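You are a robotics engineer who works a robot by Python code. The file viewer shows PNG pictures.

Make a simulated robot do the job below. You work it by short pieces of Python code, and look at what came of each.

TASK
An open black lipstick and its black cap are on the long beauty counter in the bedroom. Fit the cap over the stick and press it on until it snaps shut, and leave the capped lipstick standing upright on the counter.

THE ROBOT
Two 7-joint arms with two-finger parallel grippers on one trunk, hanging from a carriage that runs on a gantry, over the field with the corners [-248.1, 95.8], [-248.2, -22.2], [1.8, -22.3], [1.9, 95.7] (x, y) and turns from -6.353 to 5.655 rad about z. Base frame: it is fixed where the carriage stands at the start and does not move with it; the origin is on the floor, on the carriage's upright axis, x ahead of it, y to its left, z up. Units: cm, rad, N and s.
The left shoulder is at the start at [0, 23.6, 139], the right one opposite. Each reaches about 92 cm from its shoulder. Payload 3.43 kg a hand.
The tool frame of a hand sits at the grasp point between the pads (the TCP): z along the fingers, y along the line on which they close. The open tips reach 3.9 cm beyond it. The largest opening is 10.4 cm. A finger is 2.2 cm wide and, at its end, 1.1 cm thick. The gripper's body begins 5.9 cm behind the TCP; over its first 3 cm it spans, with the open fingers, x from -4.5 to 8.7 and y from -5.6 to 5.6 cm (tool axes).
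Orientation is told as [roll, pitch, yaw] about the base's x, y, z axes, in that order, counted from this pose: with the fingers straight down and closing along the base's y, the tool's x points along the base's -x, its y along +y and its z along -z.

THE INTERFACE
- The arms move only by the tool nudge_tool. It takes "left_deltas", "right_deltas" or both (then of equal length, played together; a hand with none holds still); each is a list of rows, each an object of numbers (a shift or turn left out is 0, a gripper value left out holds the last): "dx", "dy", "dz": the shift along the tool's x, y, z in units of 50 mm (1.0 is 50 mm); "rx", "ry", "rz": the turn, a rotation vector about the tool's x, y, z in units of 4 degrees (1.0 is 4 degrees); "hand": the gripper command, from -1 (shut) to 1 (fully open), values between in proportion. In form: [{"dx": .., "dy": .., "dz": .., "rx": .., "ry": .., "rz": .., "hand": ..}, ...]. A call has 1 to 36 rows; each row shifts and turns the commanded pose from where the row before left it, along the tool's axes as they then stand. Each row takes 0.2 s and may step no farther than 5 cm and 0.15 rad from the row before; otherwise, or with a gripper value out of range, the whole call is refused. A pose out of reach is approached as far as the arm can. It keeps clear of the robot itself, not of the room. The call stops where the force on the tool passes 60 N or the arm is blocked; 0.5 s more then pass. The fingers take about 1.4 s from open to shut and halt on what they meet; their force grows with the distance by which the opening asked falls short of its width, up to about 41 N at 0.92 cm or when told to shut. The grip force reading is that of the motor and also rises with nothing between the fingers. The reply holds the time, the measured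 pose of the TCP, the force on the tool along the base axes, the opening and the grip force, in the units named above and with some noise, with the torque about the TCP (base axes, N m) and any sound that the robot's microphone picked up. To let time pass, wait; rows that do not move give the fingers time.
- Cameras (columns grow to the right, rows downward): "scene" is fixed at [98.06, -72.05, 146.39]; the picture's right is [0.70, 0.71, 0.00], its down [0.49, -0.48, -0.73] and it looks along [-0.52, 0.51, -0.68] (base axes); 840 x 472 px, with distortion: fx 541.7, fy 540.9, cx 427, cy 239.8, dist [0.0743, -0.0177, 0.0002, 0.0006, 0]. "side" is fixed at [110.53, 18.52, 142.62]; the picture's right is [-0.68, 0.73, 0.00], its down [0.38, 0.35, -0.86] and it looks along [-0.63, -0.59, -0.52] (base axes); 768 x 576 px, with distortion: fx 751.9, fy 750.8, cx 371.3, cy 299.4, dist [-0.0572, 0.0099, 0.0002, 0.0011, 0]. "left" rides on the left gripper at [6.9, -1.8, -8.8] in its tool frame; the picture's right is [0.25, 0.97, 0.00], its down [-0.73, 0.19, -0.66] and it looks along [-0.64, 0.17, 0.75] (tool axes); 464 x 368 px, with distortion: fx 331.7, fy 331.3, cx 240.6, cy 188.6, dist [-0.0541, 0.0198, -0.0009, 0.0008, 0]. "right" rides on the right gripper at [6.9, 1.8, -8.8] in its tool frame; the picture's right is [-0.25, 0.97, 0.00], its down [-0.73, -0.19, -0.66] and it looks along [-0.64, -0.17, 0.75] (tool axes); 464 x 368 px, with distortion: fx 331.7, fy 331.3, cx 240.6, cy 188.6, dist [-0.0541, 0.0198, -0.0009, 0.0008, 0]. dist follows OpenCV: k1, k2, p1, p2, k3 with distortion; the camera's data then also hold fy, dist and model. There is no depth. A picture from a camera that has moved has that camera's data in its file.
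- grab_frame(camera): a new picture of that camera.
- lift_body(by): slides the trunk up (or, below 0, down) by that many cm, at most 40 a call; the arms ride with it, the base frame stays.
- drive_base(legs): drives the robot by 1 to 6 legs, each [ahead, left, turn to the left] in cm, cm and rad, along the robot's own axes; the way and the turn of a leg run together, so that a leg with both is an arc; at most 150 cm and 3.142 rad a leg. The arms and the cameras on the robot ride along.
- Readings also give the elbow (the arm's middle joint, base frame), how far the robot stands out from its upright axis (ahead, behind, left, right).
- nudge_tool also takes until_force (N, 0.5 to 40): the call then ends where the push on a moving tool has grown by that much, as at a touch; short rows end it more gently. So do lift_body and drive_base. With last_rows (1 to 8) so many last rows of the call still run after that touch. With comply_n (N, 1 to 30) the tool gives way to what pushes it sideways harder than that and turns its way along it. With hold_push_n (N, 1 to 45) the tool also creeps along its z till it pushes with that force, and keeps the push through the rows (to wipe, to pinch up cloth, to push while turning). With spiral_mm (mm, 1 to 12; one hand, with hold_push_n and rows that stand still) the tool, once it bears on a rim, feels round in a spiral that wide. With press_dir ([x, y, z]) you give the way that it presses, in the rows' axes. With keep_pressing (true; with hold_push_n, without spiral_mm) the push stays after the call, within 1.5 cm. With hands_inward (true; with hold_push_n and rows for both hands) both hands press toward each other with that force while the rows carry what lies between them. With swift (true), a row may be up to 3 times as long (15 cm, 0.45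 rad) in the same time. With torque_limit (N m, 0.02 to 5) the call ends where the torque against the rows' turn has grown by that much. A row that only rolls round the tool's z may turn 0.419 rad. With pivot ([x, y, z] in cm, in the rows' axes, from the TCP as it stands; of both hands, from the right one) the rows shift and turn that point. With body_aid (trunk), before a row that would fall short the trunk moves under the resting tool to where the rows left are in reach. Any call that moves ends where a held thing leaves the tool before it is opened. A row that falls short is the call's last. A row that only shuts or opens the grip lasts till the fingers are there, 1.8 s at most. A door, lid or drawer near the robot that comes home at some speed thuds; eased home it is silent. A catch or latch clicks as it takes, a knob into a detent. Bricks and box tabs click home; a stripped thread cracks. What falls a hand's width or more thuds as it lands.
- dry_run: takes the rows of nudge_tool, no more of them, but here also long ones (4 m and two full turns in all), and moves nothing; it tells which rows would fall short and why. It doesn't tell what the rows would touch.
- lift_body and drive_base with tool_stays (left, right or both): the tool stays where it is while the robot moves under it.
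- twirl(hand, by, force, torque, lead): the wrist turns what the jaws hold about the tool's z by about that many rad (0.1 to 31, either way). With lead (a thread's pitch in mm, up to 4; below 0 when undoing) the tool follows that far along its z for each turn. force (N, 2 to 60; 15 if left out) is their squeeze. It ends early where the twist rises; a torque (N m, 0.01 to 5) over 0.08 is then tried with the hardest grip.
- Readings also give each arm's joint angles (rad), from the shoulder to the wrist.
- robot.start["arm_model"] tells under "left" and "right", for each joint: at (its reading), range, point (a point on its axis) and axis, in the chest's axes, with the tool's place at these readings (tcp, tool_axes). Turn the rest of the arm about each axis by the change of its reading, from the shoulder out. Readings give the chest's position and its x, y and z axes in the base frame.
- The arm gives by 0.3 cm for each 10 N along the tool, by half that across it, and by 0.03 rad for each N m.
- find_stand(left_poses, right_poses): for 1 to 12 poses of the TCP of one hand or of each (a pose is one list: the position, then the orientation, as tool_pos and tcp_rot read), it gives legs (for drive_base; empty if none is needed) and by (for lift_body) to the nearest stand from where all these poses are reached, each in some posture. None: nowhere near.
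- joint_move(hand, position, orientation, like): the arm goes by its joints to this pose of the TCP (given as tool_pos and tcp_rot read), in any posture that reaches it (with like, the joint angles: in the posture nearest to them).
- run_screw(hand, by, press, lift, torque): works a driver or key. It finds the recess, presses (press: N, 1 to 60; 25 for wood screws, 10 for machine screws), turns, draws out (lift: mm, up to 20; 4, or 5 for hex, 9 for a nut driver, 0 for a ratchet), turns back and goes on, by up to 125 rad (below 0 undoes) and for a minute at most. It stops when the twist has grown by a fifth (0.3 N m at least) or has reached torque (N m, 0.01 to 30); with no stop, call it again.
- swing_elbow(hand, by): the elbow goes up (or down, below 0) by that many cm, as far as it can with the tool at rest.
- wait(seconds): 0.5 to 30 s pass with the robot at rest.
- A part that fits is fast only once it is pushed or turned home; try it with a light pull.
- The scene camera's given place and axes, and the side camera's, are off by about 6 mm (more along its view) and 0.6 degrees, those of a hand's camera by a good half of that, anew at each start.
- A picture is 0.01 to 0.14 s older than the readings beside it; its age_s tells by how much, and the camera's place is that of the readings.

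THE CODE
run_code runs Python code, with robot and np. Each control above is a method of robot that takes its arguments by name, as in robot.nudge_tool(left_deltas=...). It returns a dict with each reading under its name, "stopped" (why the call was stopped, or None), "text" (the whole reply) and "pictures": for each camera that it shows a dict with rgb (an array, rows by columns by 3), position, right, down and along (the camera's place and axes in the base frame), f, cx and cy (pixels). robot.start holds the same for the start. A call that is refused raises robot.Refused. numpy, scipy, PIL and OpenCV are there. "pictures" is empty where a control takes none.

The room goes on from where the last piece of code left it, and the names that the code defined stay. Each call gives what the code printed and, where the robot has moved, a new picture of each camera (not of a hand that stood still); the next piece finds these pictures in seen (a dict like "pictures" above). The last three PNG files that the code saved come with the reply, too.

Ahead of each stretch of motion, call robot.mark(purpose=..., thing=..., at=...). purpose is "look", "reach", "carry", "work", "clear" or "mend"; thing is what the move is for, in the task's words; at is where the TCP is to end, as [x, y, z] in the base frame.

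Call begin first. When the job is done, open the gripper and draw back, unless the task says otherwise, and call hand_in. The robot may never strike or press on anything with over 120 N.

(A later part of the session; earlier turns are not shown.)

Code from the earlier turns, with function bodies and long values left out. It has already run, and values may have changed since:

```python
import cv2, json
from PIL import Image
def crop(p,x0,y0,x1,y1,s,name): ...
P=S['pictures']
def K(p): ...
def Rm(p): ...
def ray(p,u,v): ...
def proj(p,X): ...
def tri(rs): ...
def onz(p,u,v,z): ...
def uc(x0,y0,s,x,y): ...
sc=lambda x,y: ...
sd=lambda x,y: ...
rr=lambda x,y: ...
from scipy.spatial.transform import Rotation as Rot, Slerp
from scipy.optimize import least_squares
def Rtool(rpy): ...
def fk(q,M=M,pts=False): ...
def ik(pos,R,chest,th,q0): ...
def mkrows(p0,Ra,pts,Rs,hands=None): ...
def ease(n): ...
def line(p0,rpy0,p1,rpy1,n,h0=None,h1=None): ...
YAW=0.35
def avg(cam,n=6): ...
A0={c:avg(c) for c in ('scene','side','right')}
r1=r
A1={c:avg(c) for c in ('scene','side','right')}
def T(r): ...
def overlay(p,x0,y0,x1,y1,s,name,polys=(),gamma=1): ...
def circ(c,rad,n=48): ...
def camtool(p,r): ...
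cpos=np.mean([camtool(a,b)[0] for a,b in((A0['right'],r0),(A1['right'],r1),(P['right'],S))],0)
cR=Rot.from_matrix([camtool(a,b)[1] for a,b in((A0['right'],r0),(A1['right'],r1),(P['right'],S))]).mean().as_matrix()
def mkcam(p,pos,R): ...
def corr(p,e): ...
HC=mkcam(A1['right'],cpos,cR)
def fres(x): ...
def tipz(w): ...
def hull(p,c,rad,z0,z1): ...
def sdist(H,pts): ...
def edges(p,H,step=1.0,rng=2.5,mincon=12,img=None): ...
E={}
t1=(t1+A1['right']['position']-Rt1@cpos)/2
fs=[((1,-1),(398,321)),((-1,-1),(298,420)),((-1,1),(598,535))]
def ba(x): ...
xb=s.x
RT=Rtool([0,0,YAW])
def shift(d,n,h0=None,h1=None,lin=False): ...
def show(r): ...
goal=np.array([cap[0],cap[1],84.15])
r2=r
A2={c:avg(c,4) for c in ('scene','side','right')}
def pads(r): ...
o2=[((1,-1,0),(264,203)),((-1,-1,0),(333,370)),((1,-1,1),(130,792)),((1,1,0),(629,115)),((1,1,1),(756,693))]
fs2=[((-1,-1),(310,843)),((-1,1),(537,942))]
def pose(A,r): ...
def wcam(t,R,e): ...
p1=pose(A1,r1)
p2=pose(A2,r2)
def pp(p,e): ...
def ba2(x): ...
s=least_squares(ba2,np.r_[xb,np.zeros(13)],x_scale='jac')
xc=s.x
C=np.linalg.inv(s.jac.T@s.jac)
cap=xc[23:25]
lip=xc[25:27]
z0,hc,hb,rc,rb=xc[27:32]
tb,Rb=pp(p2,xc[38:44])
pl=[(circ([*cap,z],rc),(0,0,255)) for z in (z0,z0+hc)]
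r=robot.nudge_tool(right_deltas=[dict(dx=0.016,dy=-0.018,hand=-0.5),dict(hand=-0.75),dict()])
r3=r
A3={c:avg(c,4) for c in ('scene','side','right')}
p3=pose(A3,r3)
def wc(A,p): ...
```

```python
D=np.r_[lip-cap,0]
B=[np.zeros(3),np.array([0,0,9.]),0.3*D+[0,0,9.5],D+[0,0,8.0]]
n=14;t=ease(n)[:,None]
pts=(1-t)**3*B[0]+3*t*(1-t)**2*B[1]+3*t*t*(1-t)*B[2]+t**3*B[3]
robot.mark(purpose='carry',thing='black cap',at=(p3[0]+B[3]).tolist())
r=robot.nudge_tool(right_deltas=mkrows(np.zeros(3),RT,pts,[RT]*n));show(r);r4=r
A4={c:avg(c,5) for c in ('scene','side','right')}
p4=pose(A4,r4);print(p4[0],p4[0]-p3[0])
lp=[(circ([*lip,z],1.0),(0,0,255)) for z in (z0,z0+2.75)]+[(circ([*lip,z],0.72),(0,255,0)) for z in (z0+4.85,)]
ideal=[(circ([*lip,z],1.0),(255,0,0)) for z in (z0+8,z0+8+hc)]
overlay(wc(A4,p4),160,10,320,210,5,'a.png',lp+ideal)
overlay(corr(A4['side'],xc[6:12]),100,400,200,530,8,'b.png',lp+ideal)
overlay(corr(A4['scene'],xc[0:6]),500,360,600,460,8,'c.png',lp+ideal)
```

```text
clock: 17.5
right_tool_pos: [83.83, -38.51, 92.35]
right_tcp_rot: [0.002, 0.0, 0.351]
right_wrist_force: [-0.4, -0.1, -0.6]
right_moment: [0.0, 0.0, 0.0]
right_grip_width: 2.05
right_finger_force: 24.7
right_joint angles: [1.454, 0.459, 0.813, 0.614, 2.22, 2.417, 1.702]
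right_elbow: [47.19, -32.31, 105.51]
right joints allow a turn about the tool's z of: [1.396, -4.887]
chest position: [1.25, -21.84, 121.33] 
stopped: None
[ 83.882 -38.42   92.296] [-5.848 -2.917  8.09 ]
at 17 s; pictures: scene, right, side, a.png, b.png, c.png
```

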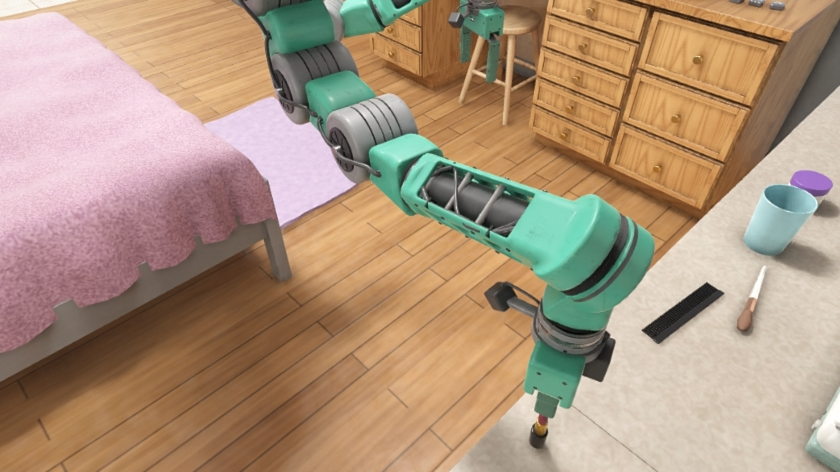

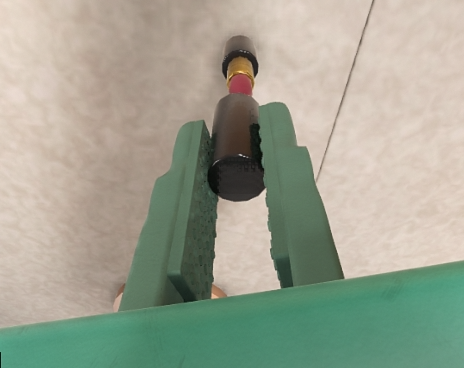

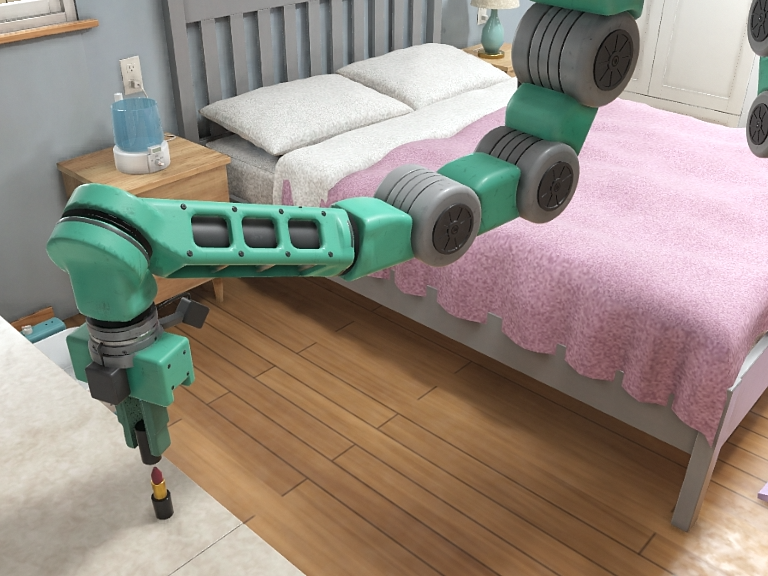

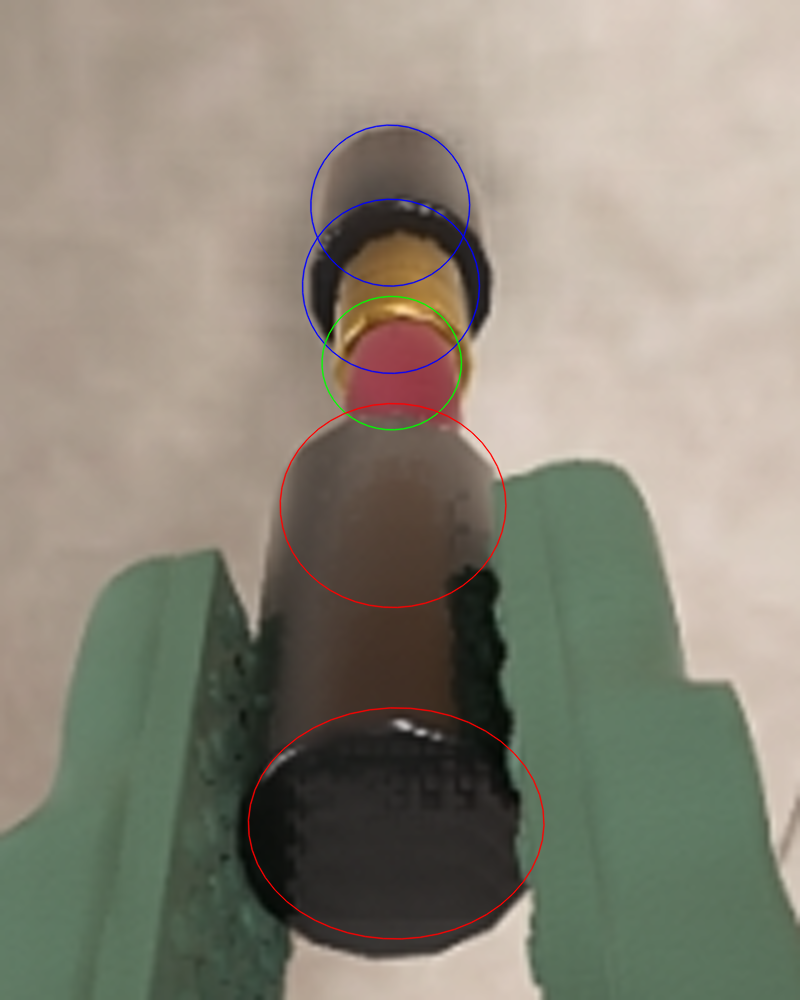

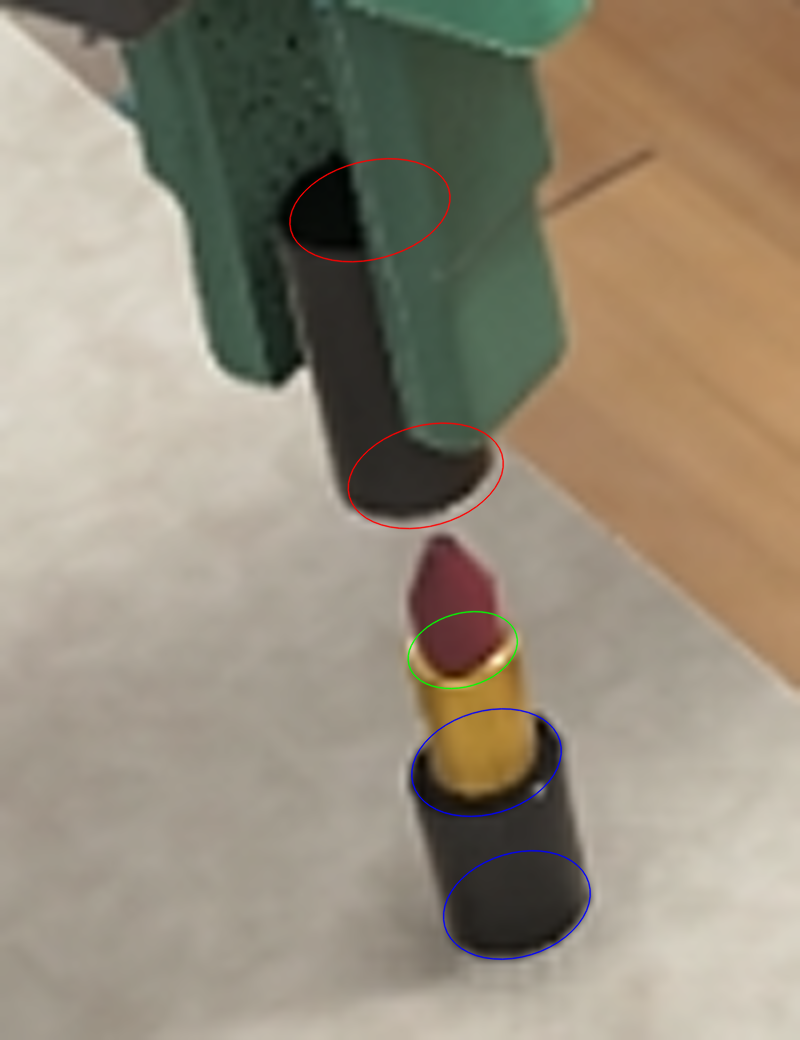

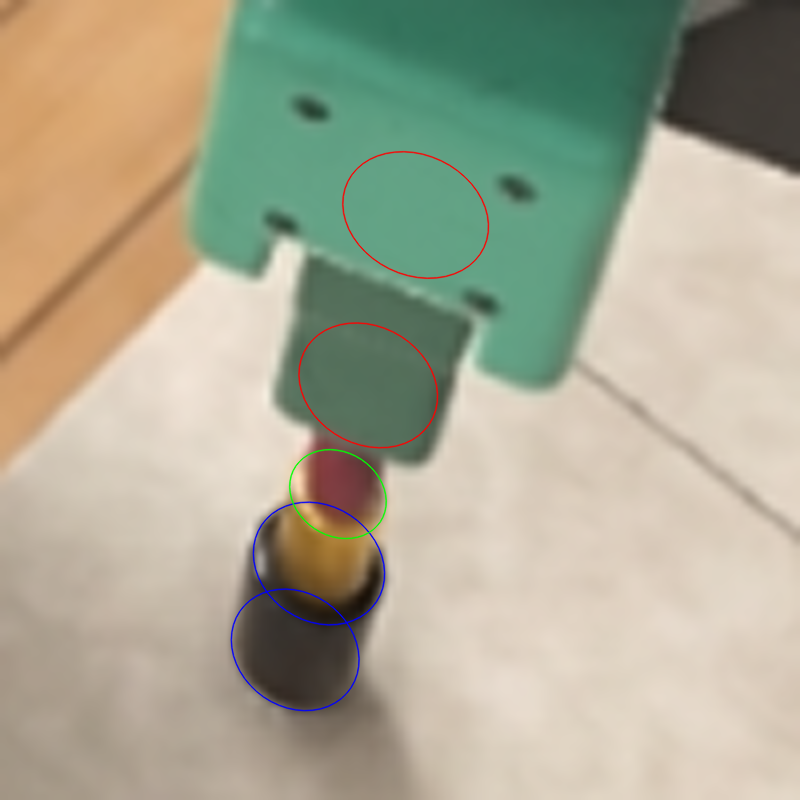

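```python
h4=wc(A4,p4);s4=corr(A4['side'],xc[6:12])
def dots(p,x0,y0,x1,y1,s,name,sets,polys=()):
    overlay(p,x0,y0,x1,y1,s,name,polys,gamma=0.8)
    im=np.array(Image.open(name))
    for e in sets:
        for q in (e-[x0,y0]+.5)*s-.5: cv2.circle(im,tuple(int(round(v)) for v in q),2,(0,255,255),-1)
    Image.fromarray(im).save(name)
eb=edges(h4,hull(h4,lip+[0,0.12],1.02,z0+2.74,z0+2.75),step=0.7,mincon=15,rng=2)
eb=eb[(eb[:,1]>59)&(eb[:,1]<75)]
ebb=edges(h4,hull(h4,lip+[0,0.12],1.02,z0,z0+.01),step=0.7,mincon=6,rng=2);ebb=ebb[ebb[:,1]<41]
ec=edges(h4,hull(h4,lip+[0.1,-0.06],1.02,z0+8.1+hc,z0+8.11+hc),step=0.7,mincon=12,rng=2.5);ec=ec[(ec[:,1]>172)&(ec[:,0]<261)]
es=edges(s4,hull(s4,lip+[0.05,-0.1],1.0,z0+8.05,z0+8.05+hc),step=0.7,mincon=25,rng=2);es=es[(es[:,1]>448)&((es[:,0]<150)|(es[:,1]>458))]
Lc=np.array([*lip]);rv=rc+xc[44]
def f4(x):
    t,R=pp(p4,x[:6]);h=wcam(t,R,xc[12:18]);c=x[6:8];zb=x[8]
    res=list(sdist(hull(h,lip,rv,z0+x[9]-0.02,z0+x[9]),eb)/1.2)+list(sdist(hull(h,lip,rv,z0,z0+1),ebb)/2)
    res+=list(sdist(hull(h,c,rv,zb+hc-0.05,zb+hc),ec)/1.5)+list(sdist(hull(s4,c,rc,zb,zb+hc),es)/0.8)
    return np.r_[res,x[:3]/0.1,x[3:6]/0.0015,(zb-(t[2]-4.17))/0.06,(x[9]-2.75)/0.1]
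s=least_squares(f4,np.r_[np.zeros(6),lip,88.1,2.75],x_scale='jac');x4=s.x
print(x4,'cap-lip',x4[6:8]-lip,np.sqrt(np.diag(np.linalg.inv(s.jac.T@s.jac)))[6:],np.sqrt(np.mean(s.fun**2)))
po=[(circ([*lip,z],rv),(0,0,255)) for z in (z0,z0+x4[9])]+[(circ([*x4[6:8],z],rv),(255,0,0)) for z in (x4[8],x4[8]+hc)]+[(circ([*lip,z0+5],0.72),(0,255,0))]
dots(wc(A4,pp(p4,x4[:6])),180,20,300,210,6,'a.png',[eb,ebb,ec],po)
dots(s4,110,410,190,530,9,'b.png',[es],po)
```

```text
[ -0.017  -0.113  -0.011  -0.      0.      0.     83.882 -38.562  88.107   2.741] cap-lip [ 0.066 -0.155] [0.016 0.018 0.025 0.071] 0.15745087258209908
at 17 s; pictures: a.png, b.png
```

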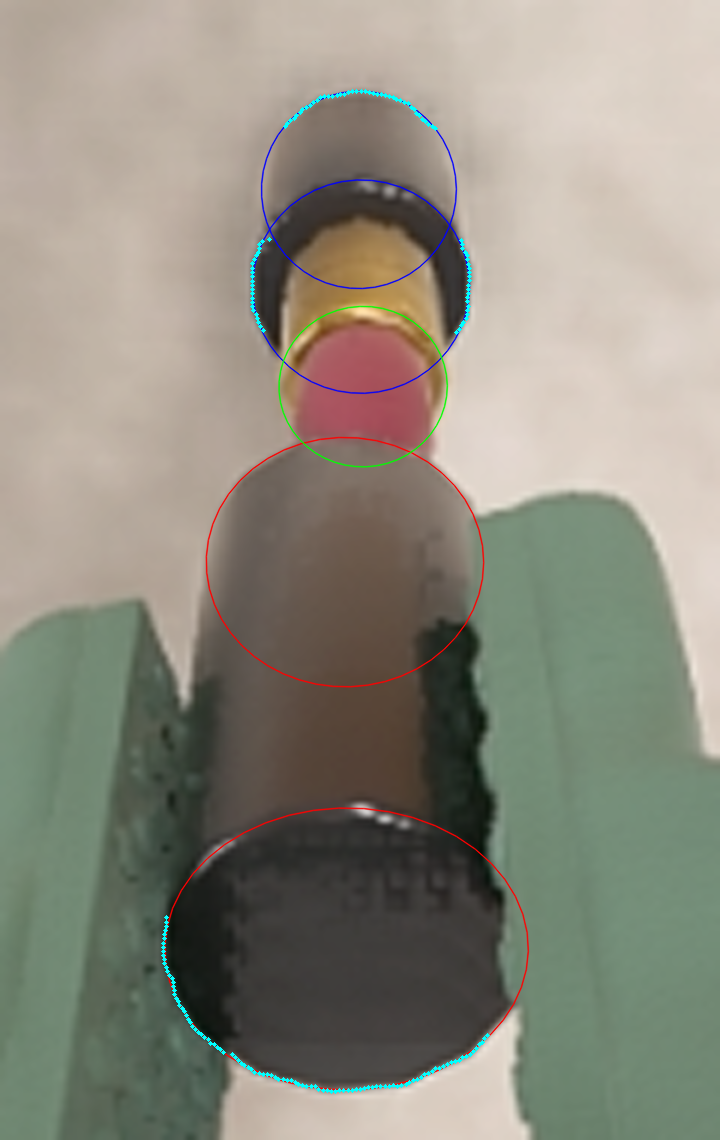

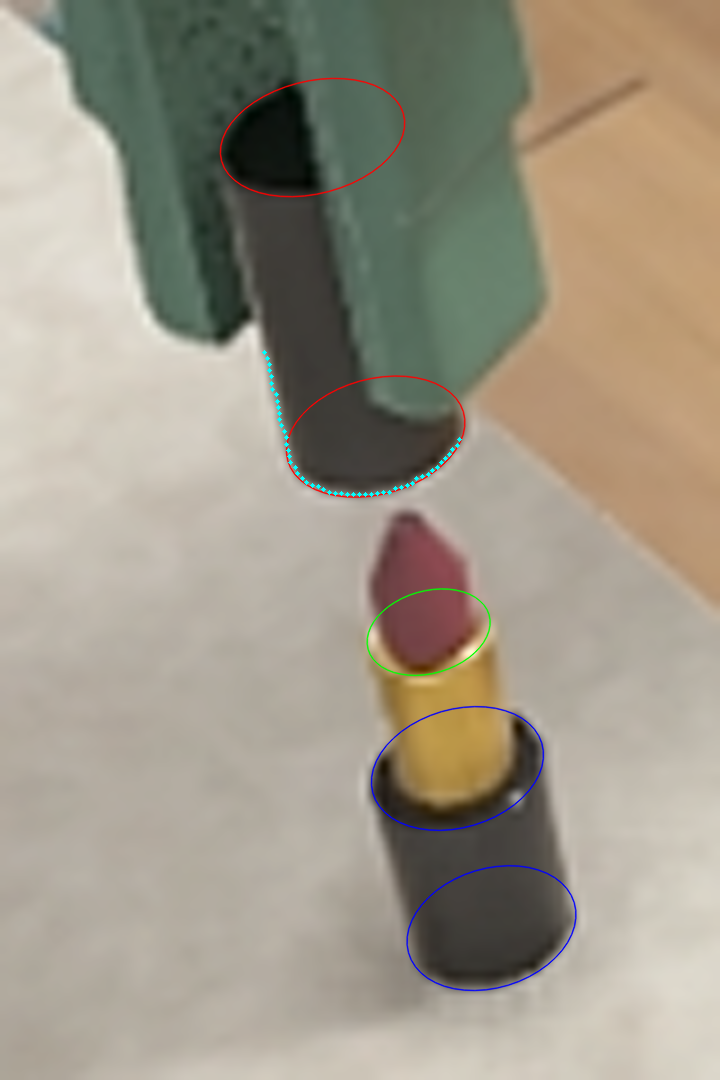

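```python
d=np.r_[lip-x4[6:8],-1.5]
pts=[d*[.6,.6,.15],d*[1,1,.45],d*[1,1,.8],d]
robot.mark(purpose='carry',thing='black cap',at=(p4[0]+d).tolist())
r=robot.nudge_tool(right_deltas=mkrows(np.zeros(3),RT,pts,[RT]*4));show(r);r5=r
A5={c:avg(c,5) for c in ('scene','side','right')}
p5=pose(A5,r5);print(p5[0],p5[0]-p4[0])
def measure(A,p,useb=True):
    h=wc(A,p);sd_=corr(A['side'],xc[6:12]);zb0=p[0][2]-4.18
    x=np.r_[np.zeros(6),lip,zb0,2.74]
    for it in range(2):
        h=wc(A,pp(p,x[:6]))
        cb=proj(h,[*lip,z0+2.74])[0]
        eb=edges(h,hull(h,lip,rv,z0+2.73,z0+2.74),step=0.7,mincon=15,rng=3);eb=eb[(eb[:,1]>cb[1]-8)&(eb[:,1]<cb[1]+7)]
        H=hull(h,lip,rv,z0,z0+.01)
        ebb=edges(h,H,step=0.7,mincon=6,rng=3);ebb=ebb[ebb[:,1]<H[:,1].min()+6]
        cs_=proj(sd_,[*lip,zb0])[0]
        es=edges(sd_,hull(sd_,x[6:8],1.0,x[8],x[8]+hc),step=0.7,mincon=25,rng=2)
        es=es[(es[:,1]>cs_[1]-10)&((es[:,0]<cs_[0]-6)|((es[:,1]>cs_[1])&(es[:,0]>cs_[0]+7)))]
        def f(x):
            t,R=pp(p,x[:6]);h=wcam(t,R,xc[12:18]);c=x[6:8];zb=x[8]
            res=list(sdist(hull(h,lip,rv,z0+x[9]-0.02,z0+x[9]),eb)/1.2)+list(sdist(hull(h,lip,rv,z0,z0+1),ebb)/2)
            res+=list(sdist(hull(h,c,rv,zb+hc-0.05,zb+hc),ec)/1.5)+list(sdist(hull(sd_,c,rc,zb,zb+hc),es)/0.8)
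            return np.r_[res,x[:3]/0.1,x[3:6]/0.0015,(zb-(t[2]-4.18))/0.05,(x[9]-2.74)/0.05]
        s=least_squares(f,x,x_scale='jac');x=s.x
    print(x,'cap-lip',x[6:8]-lip,np.sqrt(np.mean(s.fun**2)))
    po=[(circ([*lip,z],rv),(0,0,255)) for z in (z0,z0+x[9])]+[(circ([*x[6:8],z],rv),(255,0,0)) for z in (x[8],x[8]+hc)]
    dots(wc(A,pp(p,x[:6])),180,20,300,210,6,'a.png',[eb,ebb,ec],po)
    dots(sd_,110,410,190,530,9,'b.png',[es],po)
    return x
x5=measure(A5,p5)
```

```text
clock: 18.5
right_tool_pos: [83.82, -38.32, 90.72]
right_tcp_rot: [0.003, 0.0, 0.351]
right_wrist_force: [0.0, 1.0, -0.1]
right_moment: [0.03, -0.02, 0.02]
right_grip_width: 2.05
right_finger_force: 24.3
right_joint angles: [1.452, 0.449, 0.782, 0.635, 2.248, 2.379, 1.731]
right_elbow: [47.14, -31.99, 104.82]
right joints allow a turn about the tool's z of: [1.396, -4.887]
chest position: [1.25, -21.83, 121.33] 
stopped: None
[ 83.751 -38.306  90.671] [-0.131  0.115 -1.625]
[  0.01   -0.085   0.052  -0.      0.      0.     83.761 -38.421  86.562   2.732] cap-lip [-0.055 -0.014] 0.17332214652413988
at 19 s; pictures: scene, right, side, a.png, b.png
```

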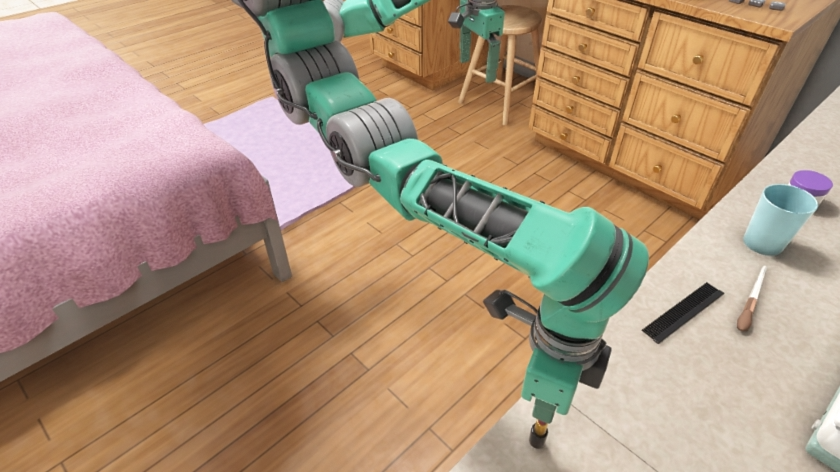

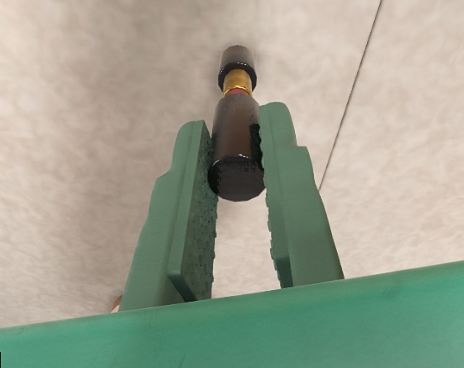

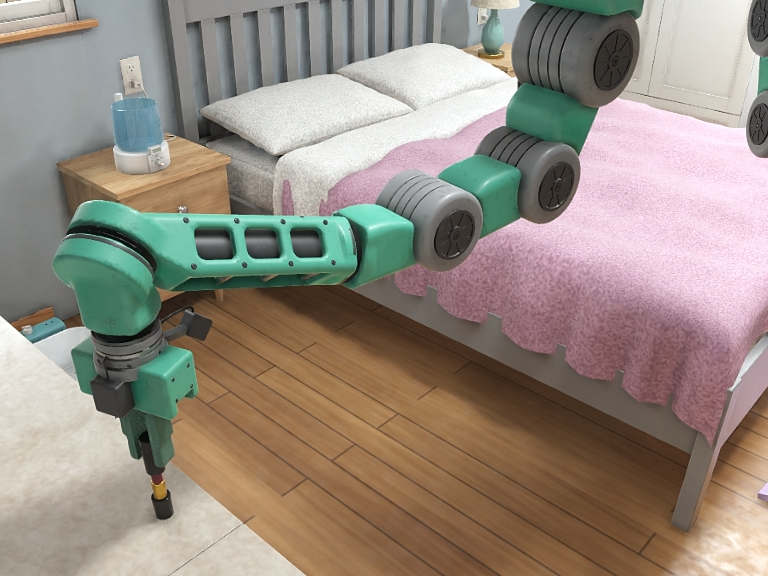

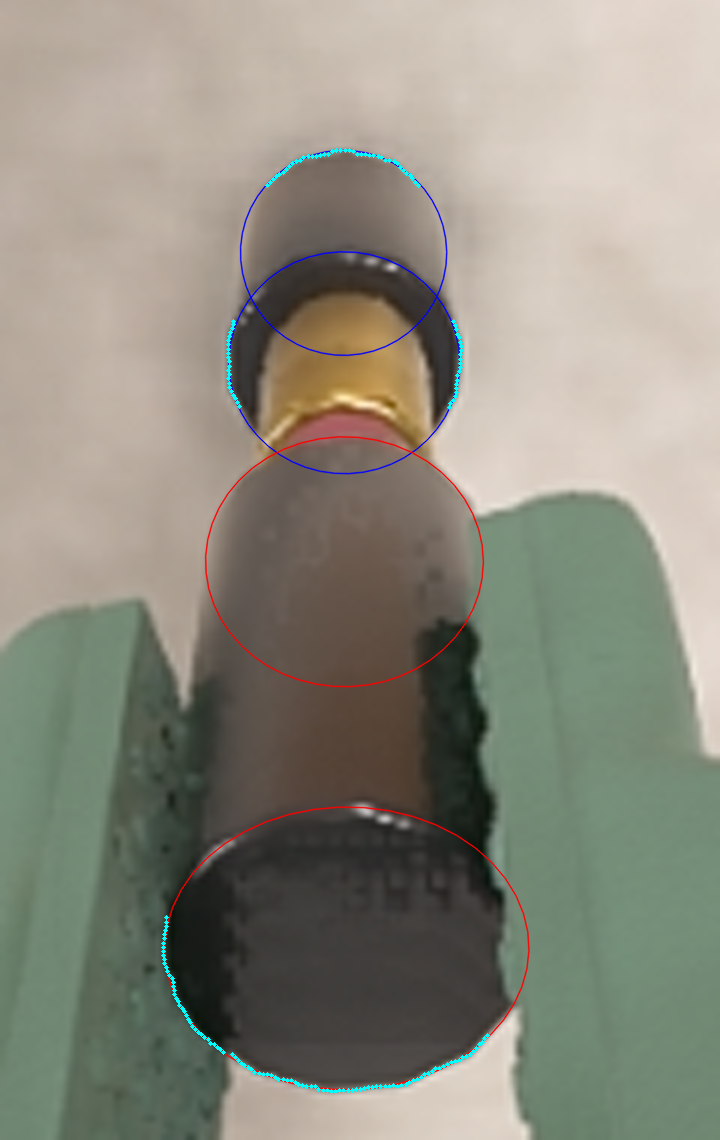

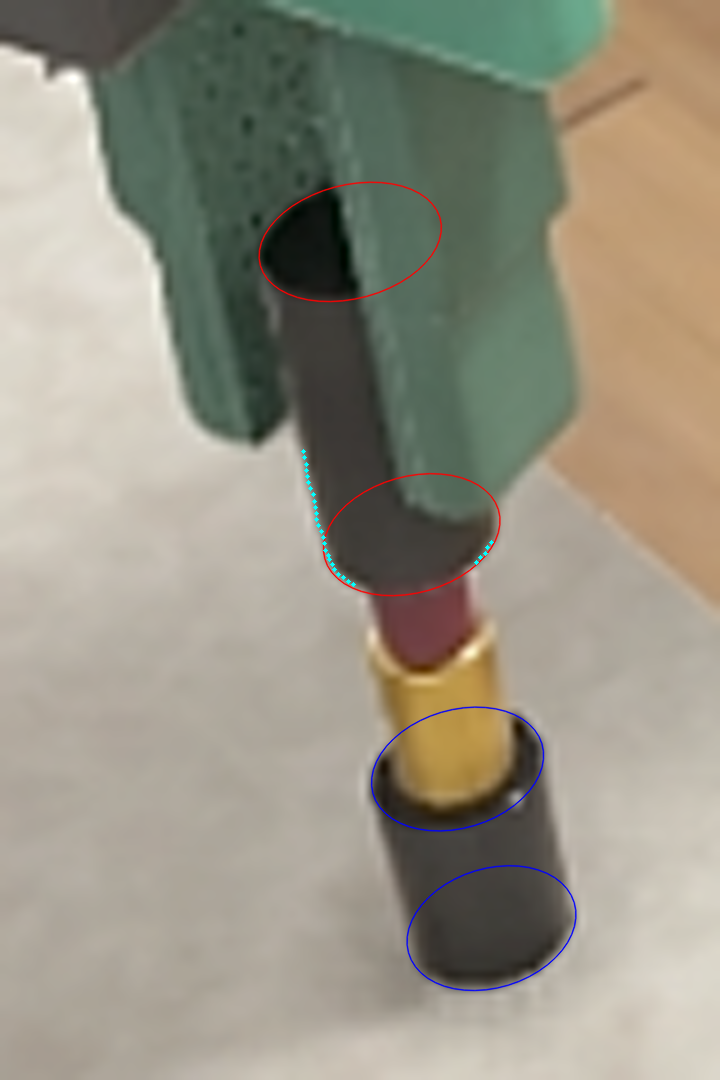

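```python
zs=np.cumsum([.2,.3,.3,.3,.3,.3,.3,.3,.3,.3,.25,.2,.2,.15,.15,.1])
pts=[np.array([0.04,0.012,0])*min(1,(i+1)/2)+[0,0,-z] for i,z in enumerate(zs)]
robot.mark(purpose='work',thing='black cap',at=[float(lip[0]),float(lip[1]),86.9])
r=robot.nudge_tool(right_deltas=mkrows(np.zeros(3),RT,pts,[RT]*len(pts)),until_force=3);show(r);r6=r
A6={c:avg(c,5) for c in ('scene','side','right')}
p6=pose(A6,r6);print(p6[0],p6[0]-p5[0])
po=[(circ([*lip,z],1.0),(0,0,255)) for z in (z0,)]
overlay(wc(A6,p6),180,40,300,210,6,'a.png',po,gamma=0.7)
overlay(corr(A6['side'],xc[6:12]),115,440,195,530,11,'b.png',po,gamma=0.6)
```

```text
clock: 22.1
right_tool_pos: [83.92, -38.29, 87.21]
right_tcp_rot: [0.002, 0.0, 0.351]
right_wrist_force: [-0.1, 0.1, 1.5]
right_moment: [0.01, -0.01, 0.0]
right_grip_width: 2.05
right_finger_force: 23.9
right_joint angles: [1.45, 0.443, 0.7, 0.665, 2.316, 2.281, 1.799]
right_elbow: [46.88, -32.08, 103.53]
right joints allow a turn about the tool's z of: [1.222, -4.887]
chest position: [1.26, -21.83, 121.33]
stopped in row 15 (right hand): the force on the tool changed by as much as was asked; the commanded pose now lies on the row's line, as far along as the tool got 
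stopped: stopped in row 15 (right hand): the force on the tool changed by as much as was asked; the commanded pose now lies on the row's line, as far along as the tool got
[ 83.895 -38.265  87.199] [ 0.144  0.04  -3.472]
at 22 s; pictures: scene, right, side, a.png, b.png
```

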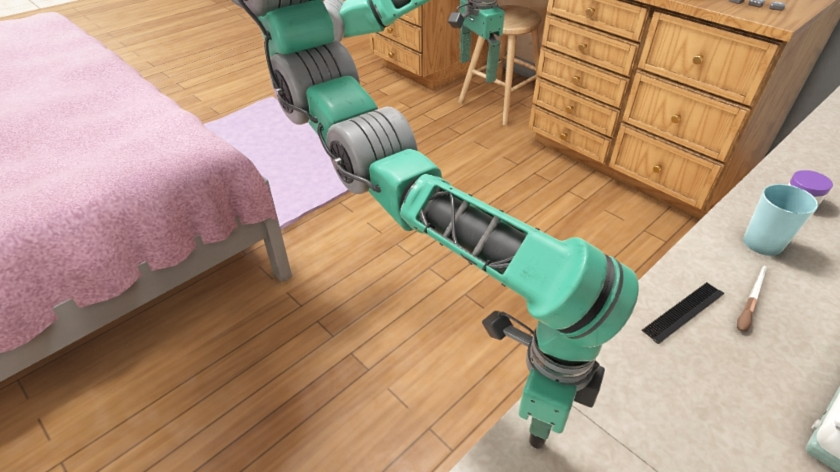

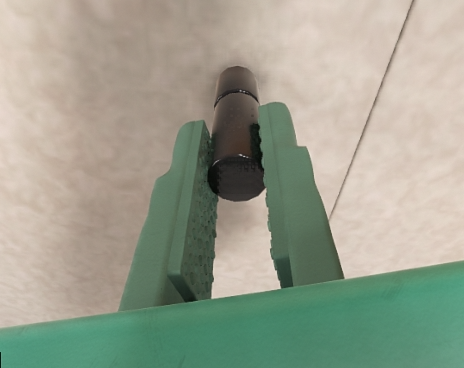

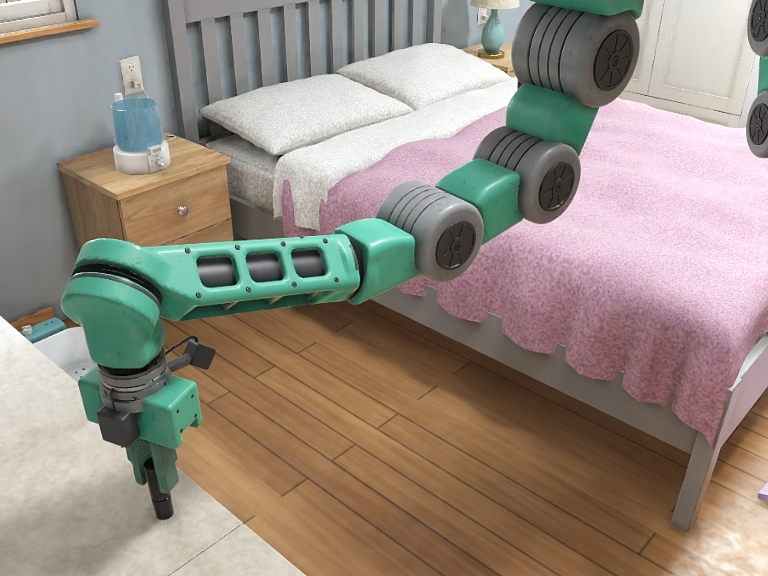

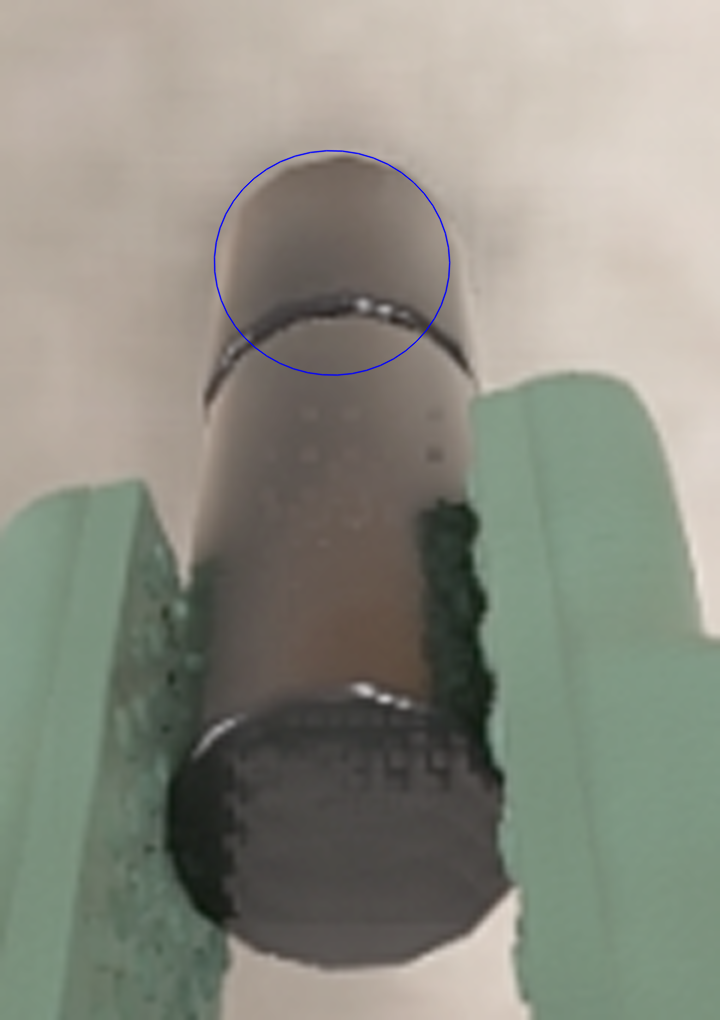

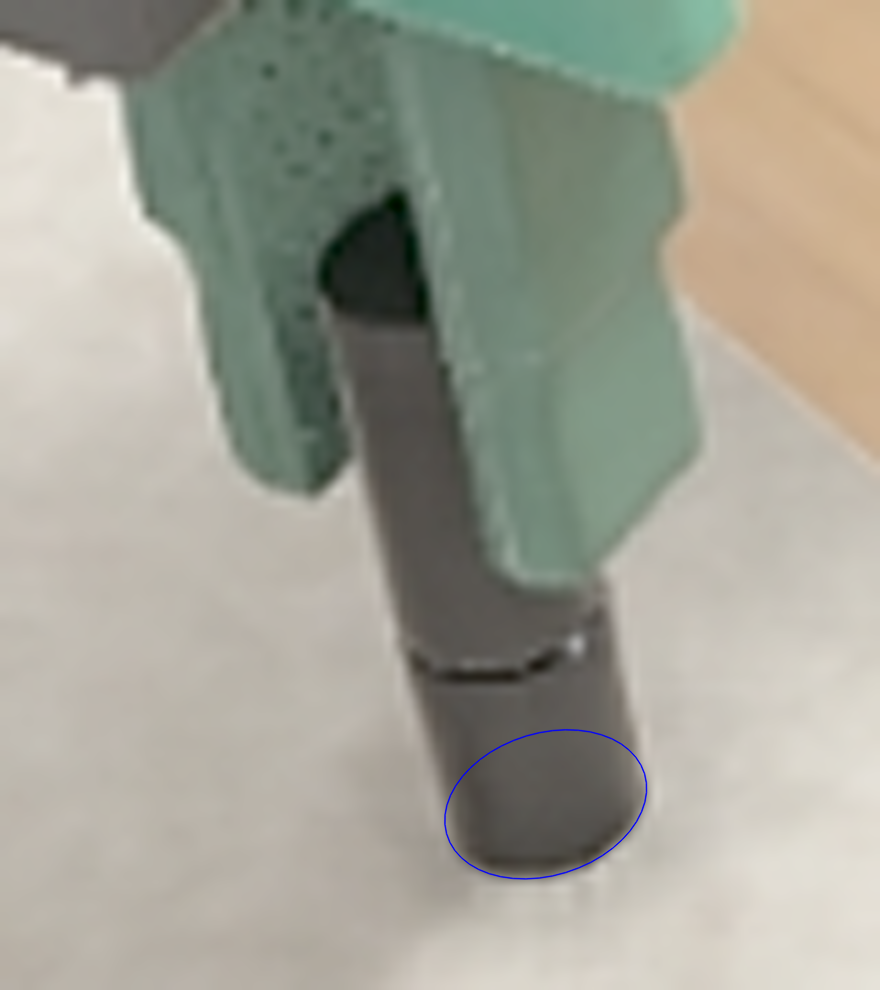

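```python
robot.mark(purpose='work',thing='black cap',at=[float(lip[0]),float(lip[1]),86.9])
r=robot.nudge_tool(right_deltas=shift([0,0,-1.1],11,lin=True),until_force=22);show(r);r7=r
A7={c:avg(c,4) for c in ('side','right')}
p7=pose(A7,r7);print(p7[0],p7[0]-p6[0])
overlay(wc(A7,p7),180,40,300,210,6,'a.png',po,gamma=0.7)
overlay(corr(A7['side'],xc[6:12]),115,440,195,530,11,'b.png',po,gamma=0.6)
```

```text
clock: 24.6
right_tool_pos: [83.99, -38.49, 87.15]
right_tcp_rot: [0.002, -0.003, 0.349]
right_wrist_force: [-3.9, 1.0, 16.2]
right_moment: [0.09, 0.22, 0.0]
right_grip_width: 2.05
right_finger_force: 23.8
right_joint angles: [1.452, 0.447, 0.691, 0.668, 2.323, 2.271, 1.806]
right_elbow: [46.95, -32.2, 103.44]
right joints allow a turn about the tool's z of: [1.222, -4.887]
chest position: [1.36, -21.76, 121.19]
heard: snap 
stopped: None
[ 83.969 -38.432  87.061] [ 0.075 -0.166 -0.139]
at 25 s; pictures: scene, side, a.png, b.png
```

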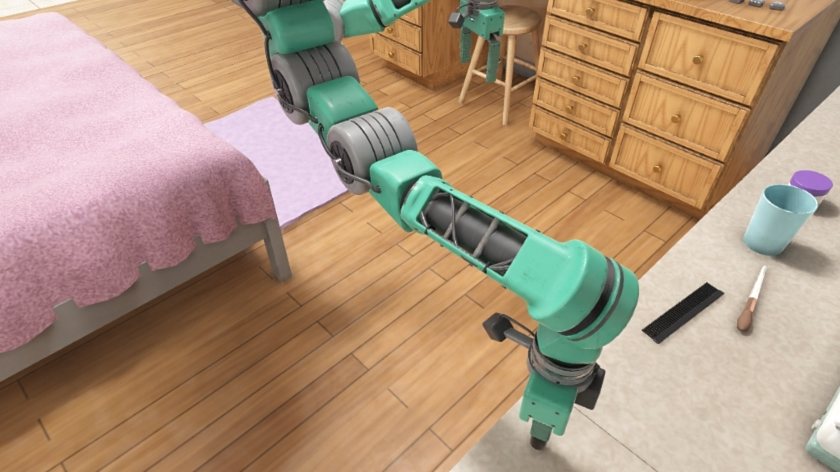

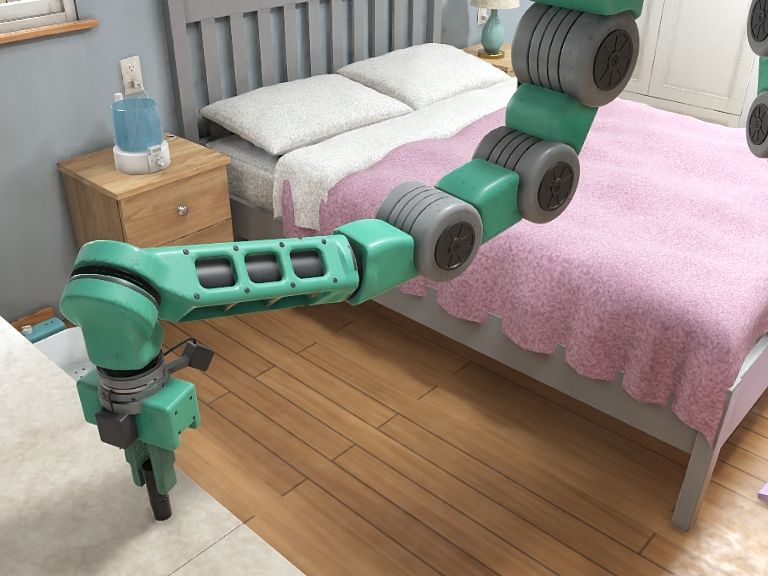

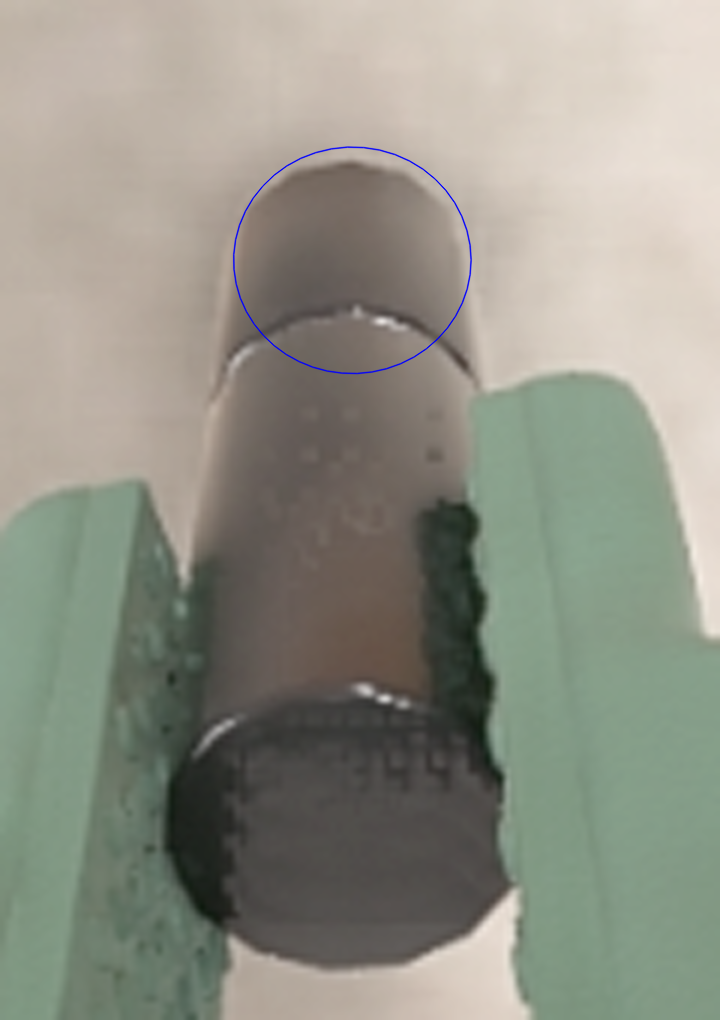

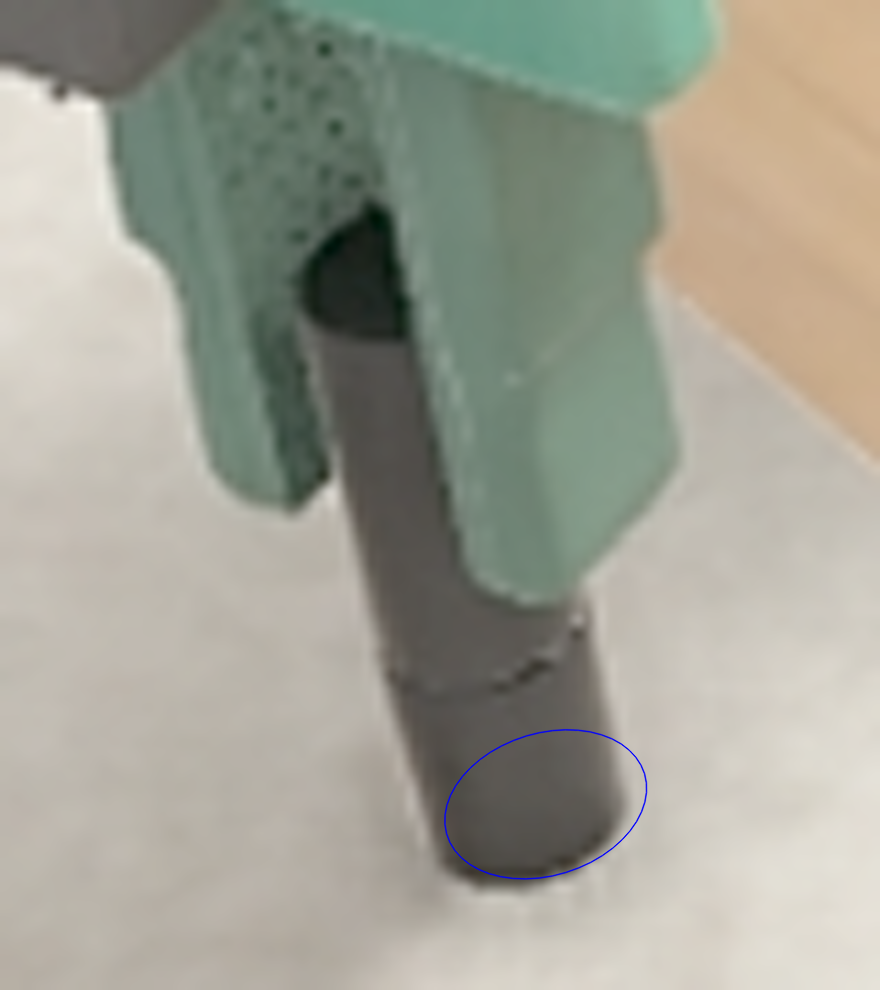

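```python
robot.mark(purpose='work',thing='capped lipstick',at=[83.85,-38.35,87.7])
r=robot.nudge_tool(right_deltas=shift([0,0,1.7],5));show(r);r8=r
A8={c:avg(c,4) for c in ('side','right')}
p8=pose(A8,r8);print(p8[0],p8[0]-p7[0])
overlay(wc(A8,p8),180,40,300,210,6,'a.png',po,gamma=0.7)
overlay(corr(A8['side'],xc[6:12]),115,440,195,530,11,'b.png',po,gamma=0.6)
```

```text
clock: 26.0
right_tool_pos: [83.74, -38.3, 87.63]
right_tcp_rot: [0.003, 0.004, 0.351]
right_wrist_force: [0.1, 1.2, -0.2]
right_moment: [-0.01, -0.01, 0.0]
right_grip_width: 2.05
right_finger_force: 24.1
right_joint angles: [1.452, 0.443, 0.71, 0.668, 2.302, 2.3, 1.787]
right_elbow: [46.73, -32.29, 103.68]
right joints allow a turn about the tool's z of: [1.222, -4.887]
chest position: [1.36, -21.85, 121.3] 
stopped: None
[ 83.754 -38.336  87.661] [-0.215  0.096  0.6  ]
at 26 s; pictures: scene, right, side, a.png, b.png
```

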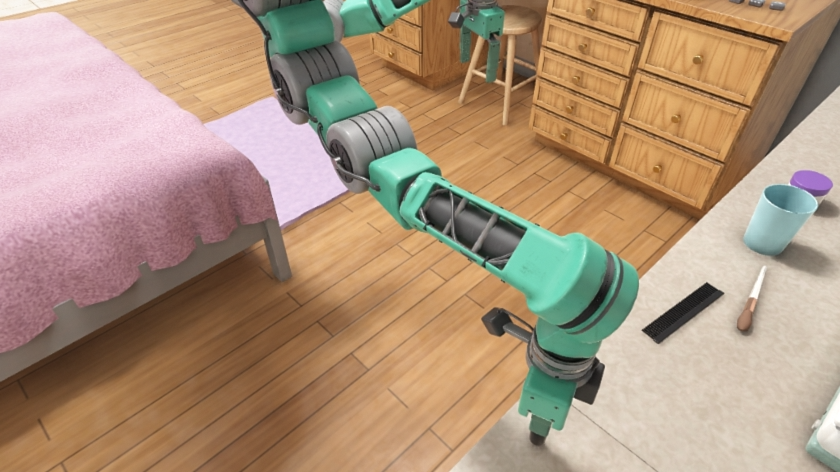

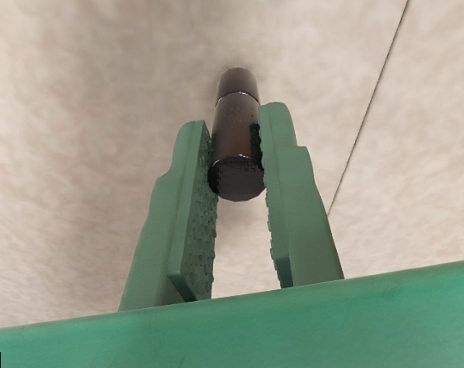

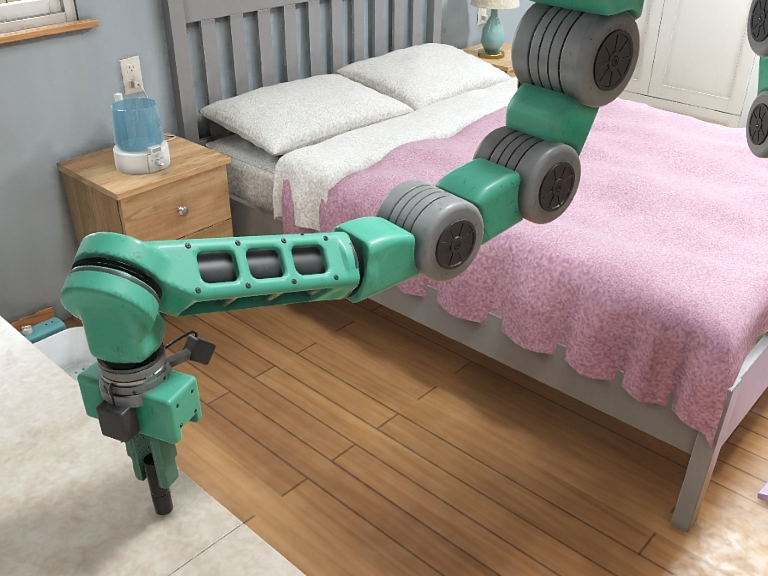

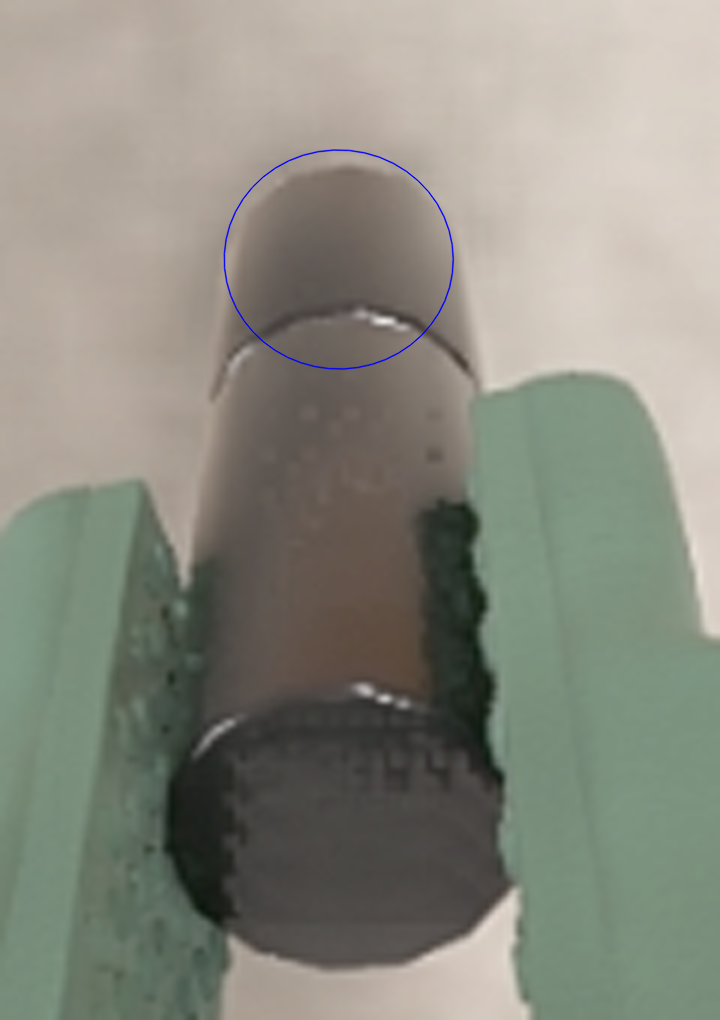

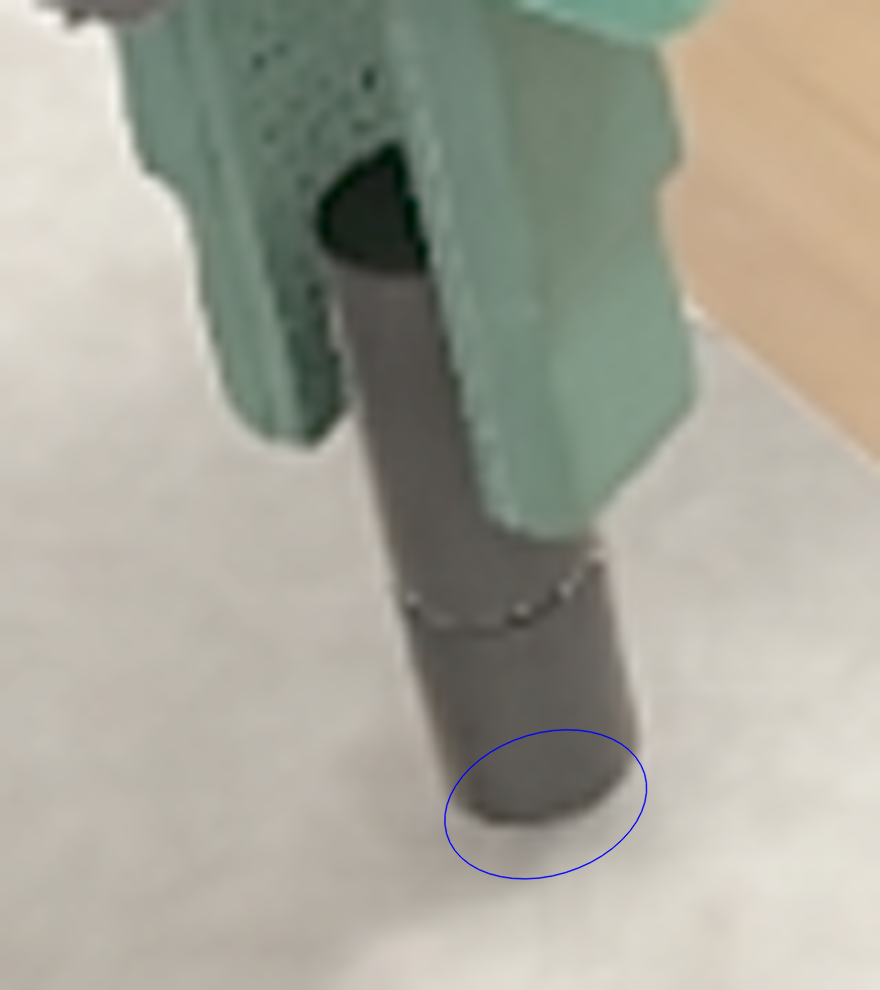

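```python
zs=np.cumsum([.2,.2,.15,.1,.1,.1,.08])
robot.mark(purpose='carry',thing='capped lipstick',at=[83.8,-38.35,87.05])
r=robot.nudge_tool(right_deltas=mkrows(np.zeros(3),RT,[[0,0,-z] for z in zs],[RT]*len(zs)),until_force=2);show(r);r9=r
A9={c:avg(c,4) for c in ('side','right')}
p9=pose(A9,r9);print(p9[0],p9[0]-p7[0])
overlay(corr(A9['side'],xc[6:12]),115,440,195,530,11,'b.png',po,gamma=0.6)
```

```text
clock: 27.9
right_tool_pos: [83.81, -38.36, 86.95]
right_tcp_rot: [0.001, 0.002, 0.351]
right_wrist_force: [0.2, 0.0, 0.7]
right_moment: [0.01, 0.0, 0.0]
right_grip_width: 2.05
right_finger_force: 24.1
right_joint angles: [1.452, 0.443, 0.693, 0.672, 2.316, 2.279, 1.799]
right_elbow: [46.84, -32.11, 103.31]
right joints allow a turn about the tool's z of: [1.222, -4.887]
chest position: [1.39, -21.85, 121.3]
stopped in row 7 (right hand): the force on the tool changed by as much as was asked; the commanded pose now lies on the row's line, as far along as the tool got 
stopped: stopped in row 7 (right hand): the force on the tool changed by as much as was asked; the commanded pose now lies on the row's line, as far along as the tool got
[ 83.8   -38.313  87.01 ] [-0.169  0.119 -0.05 ]
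at 28 s; pictures: scene, right, side, b.png
```

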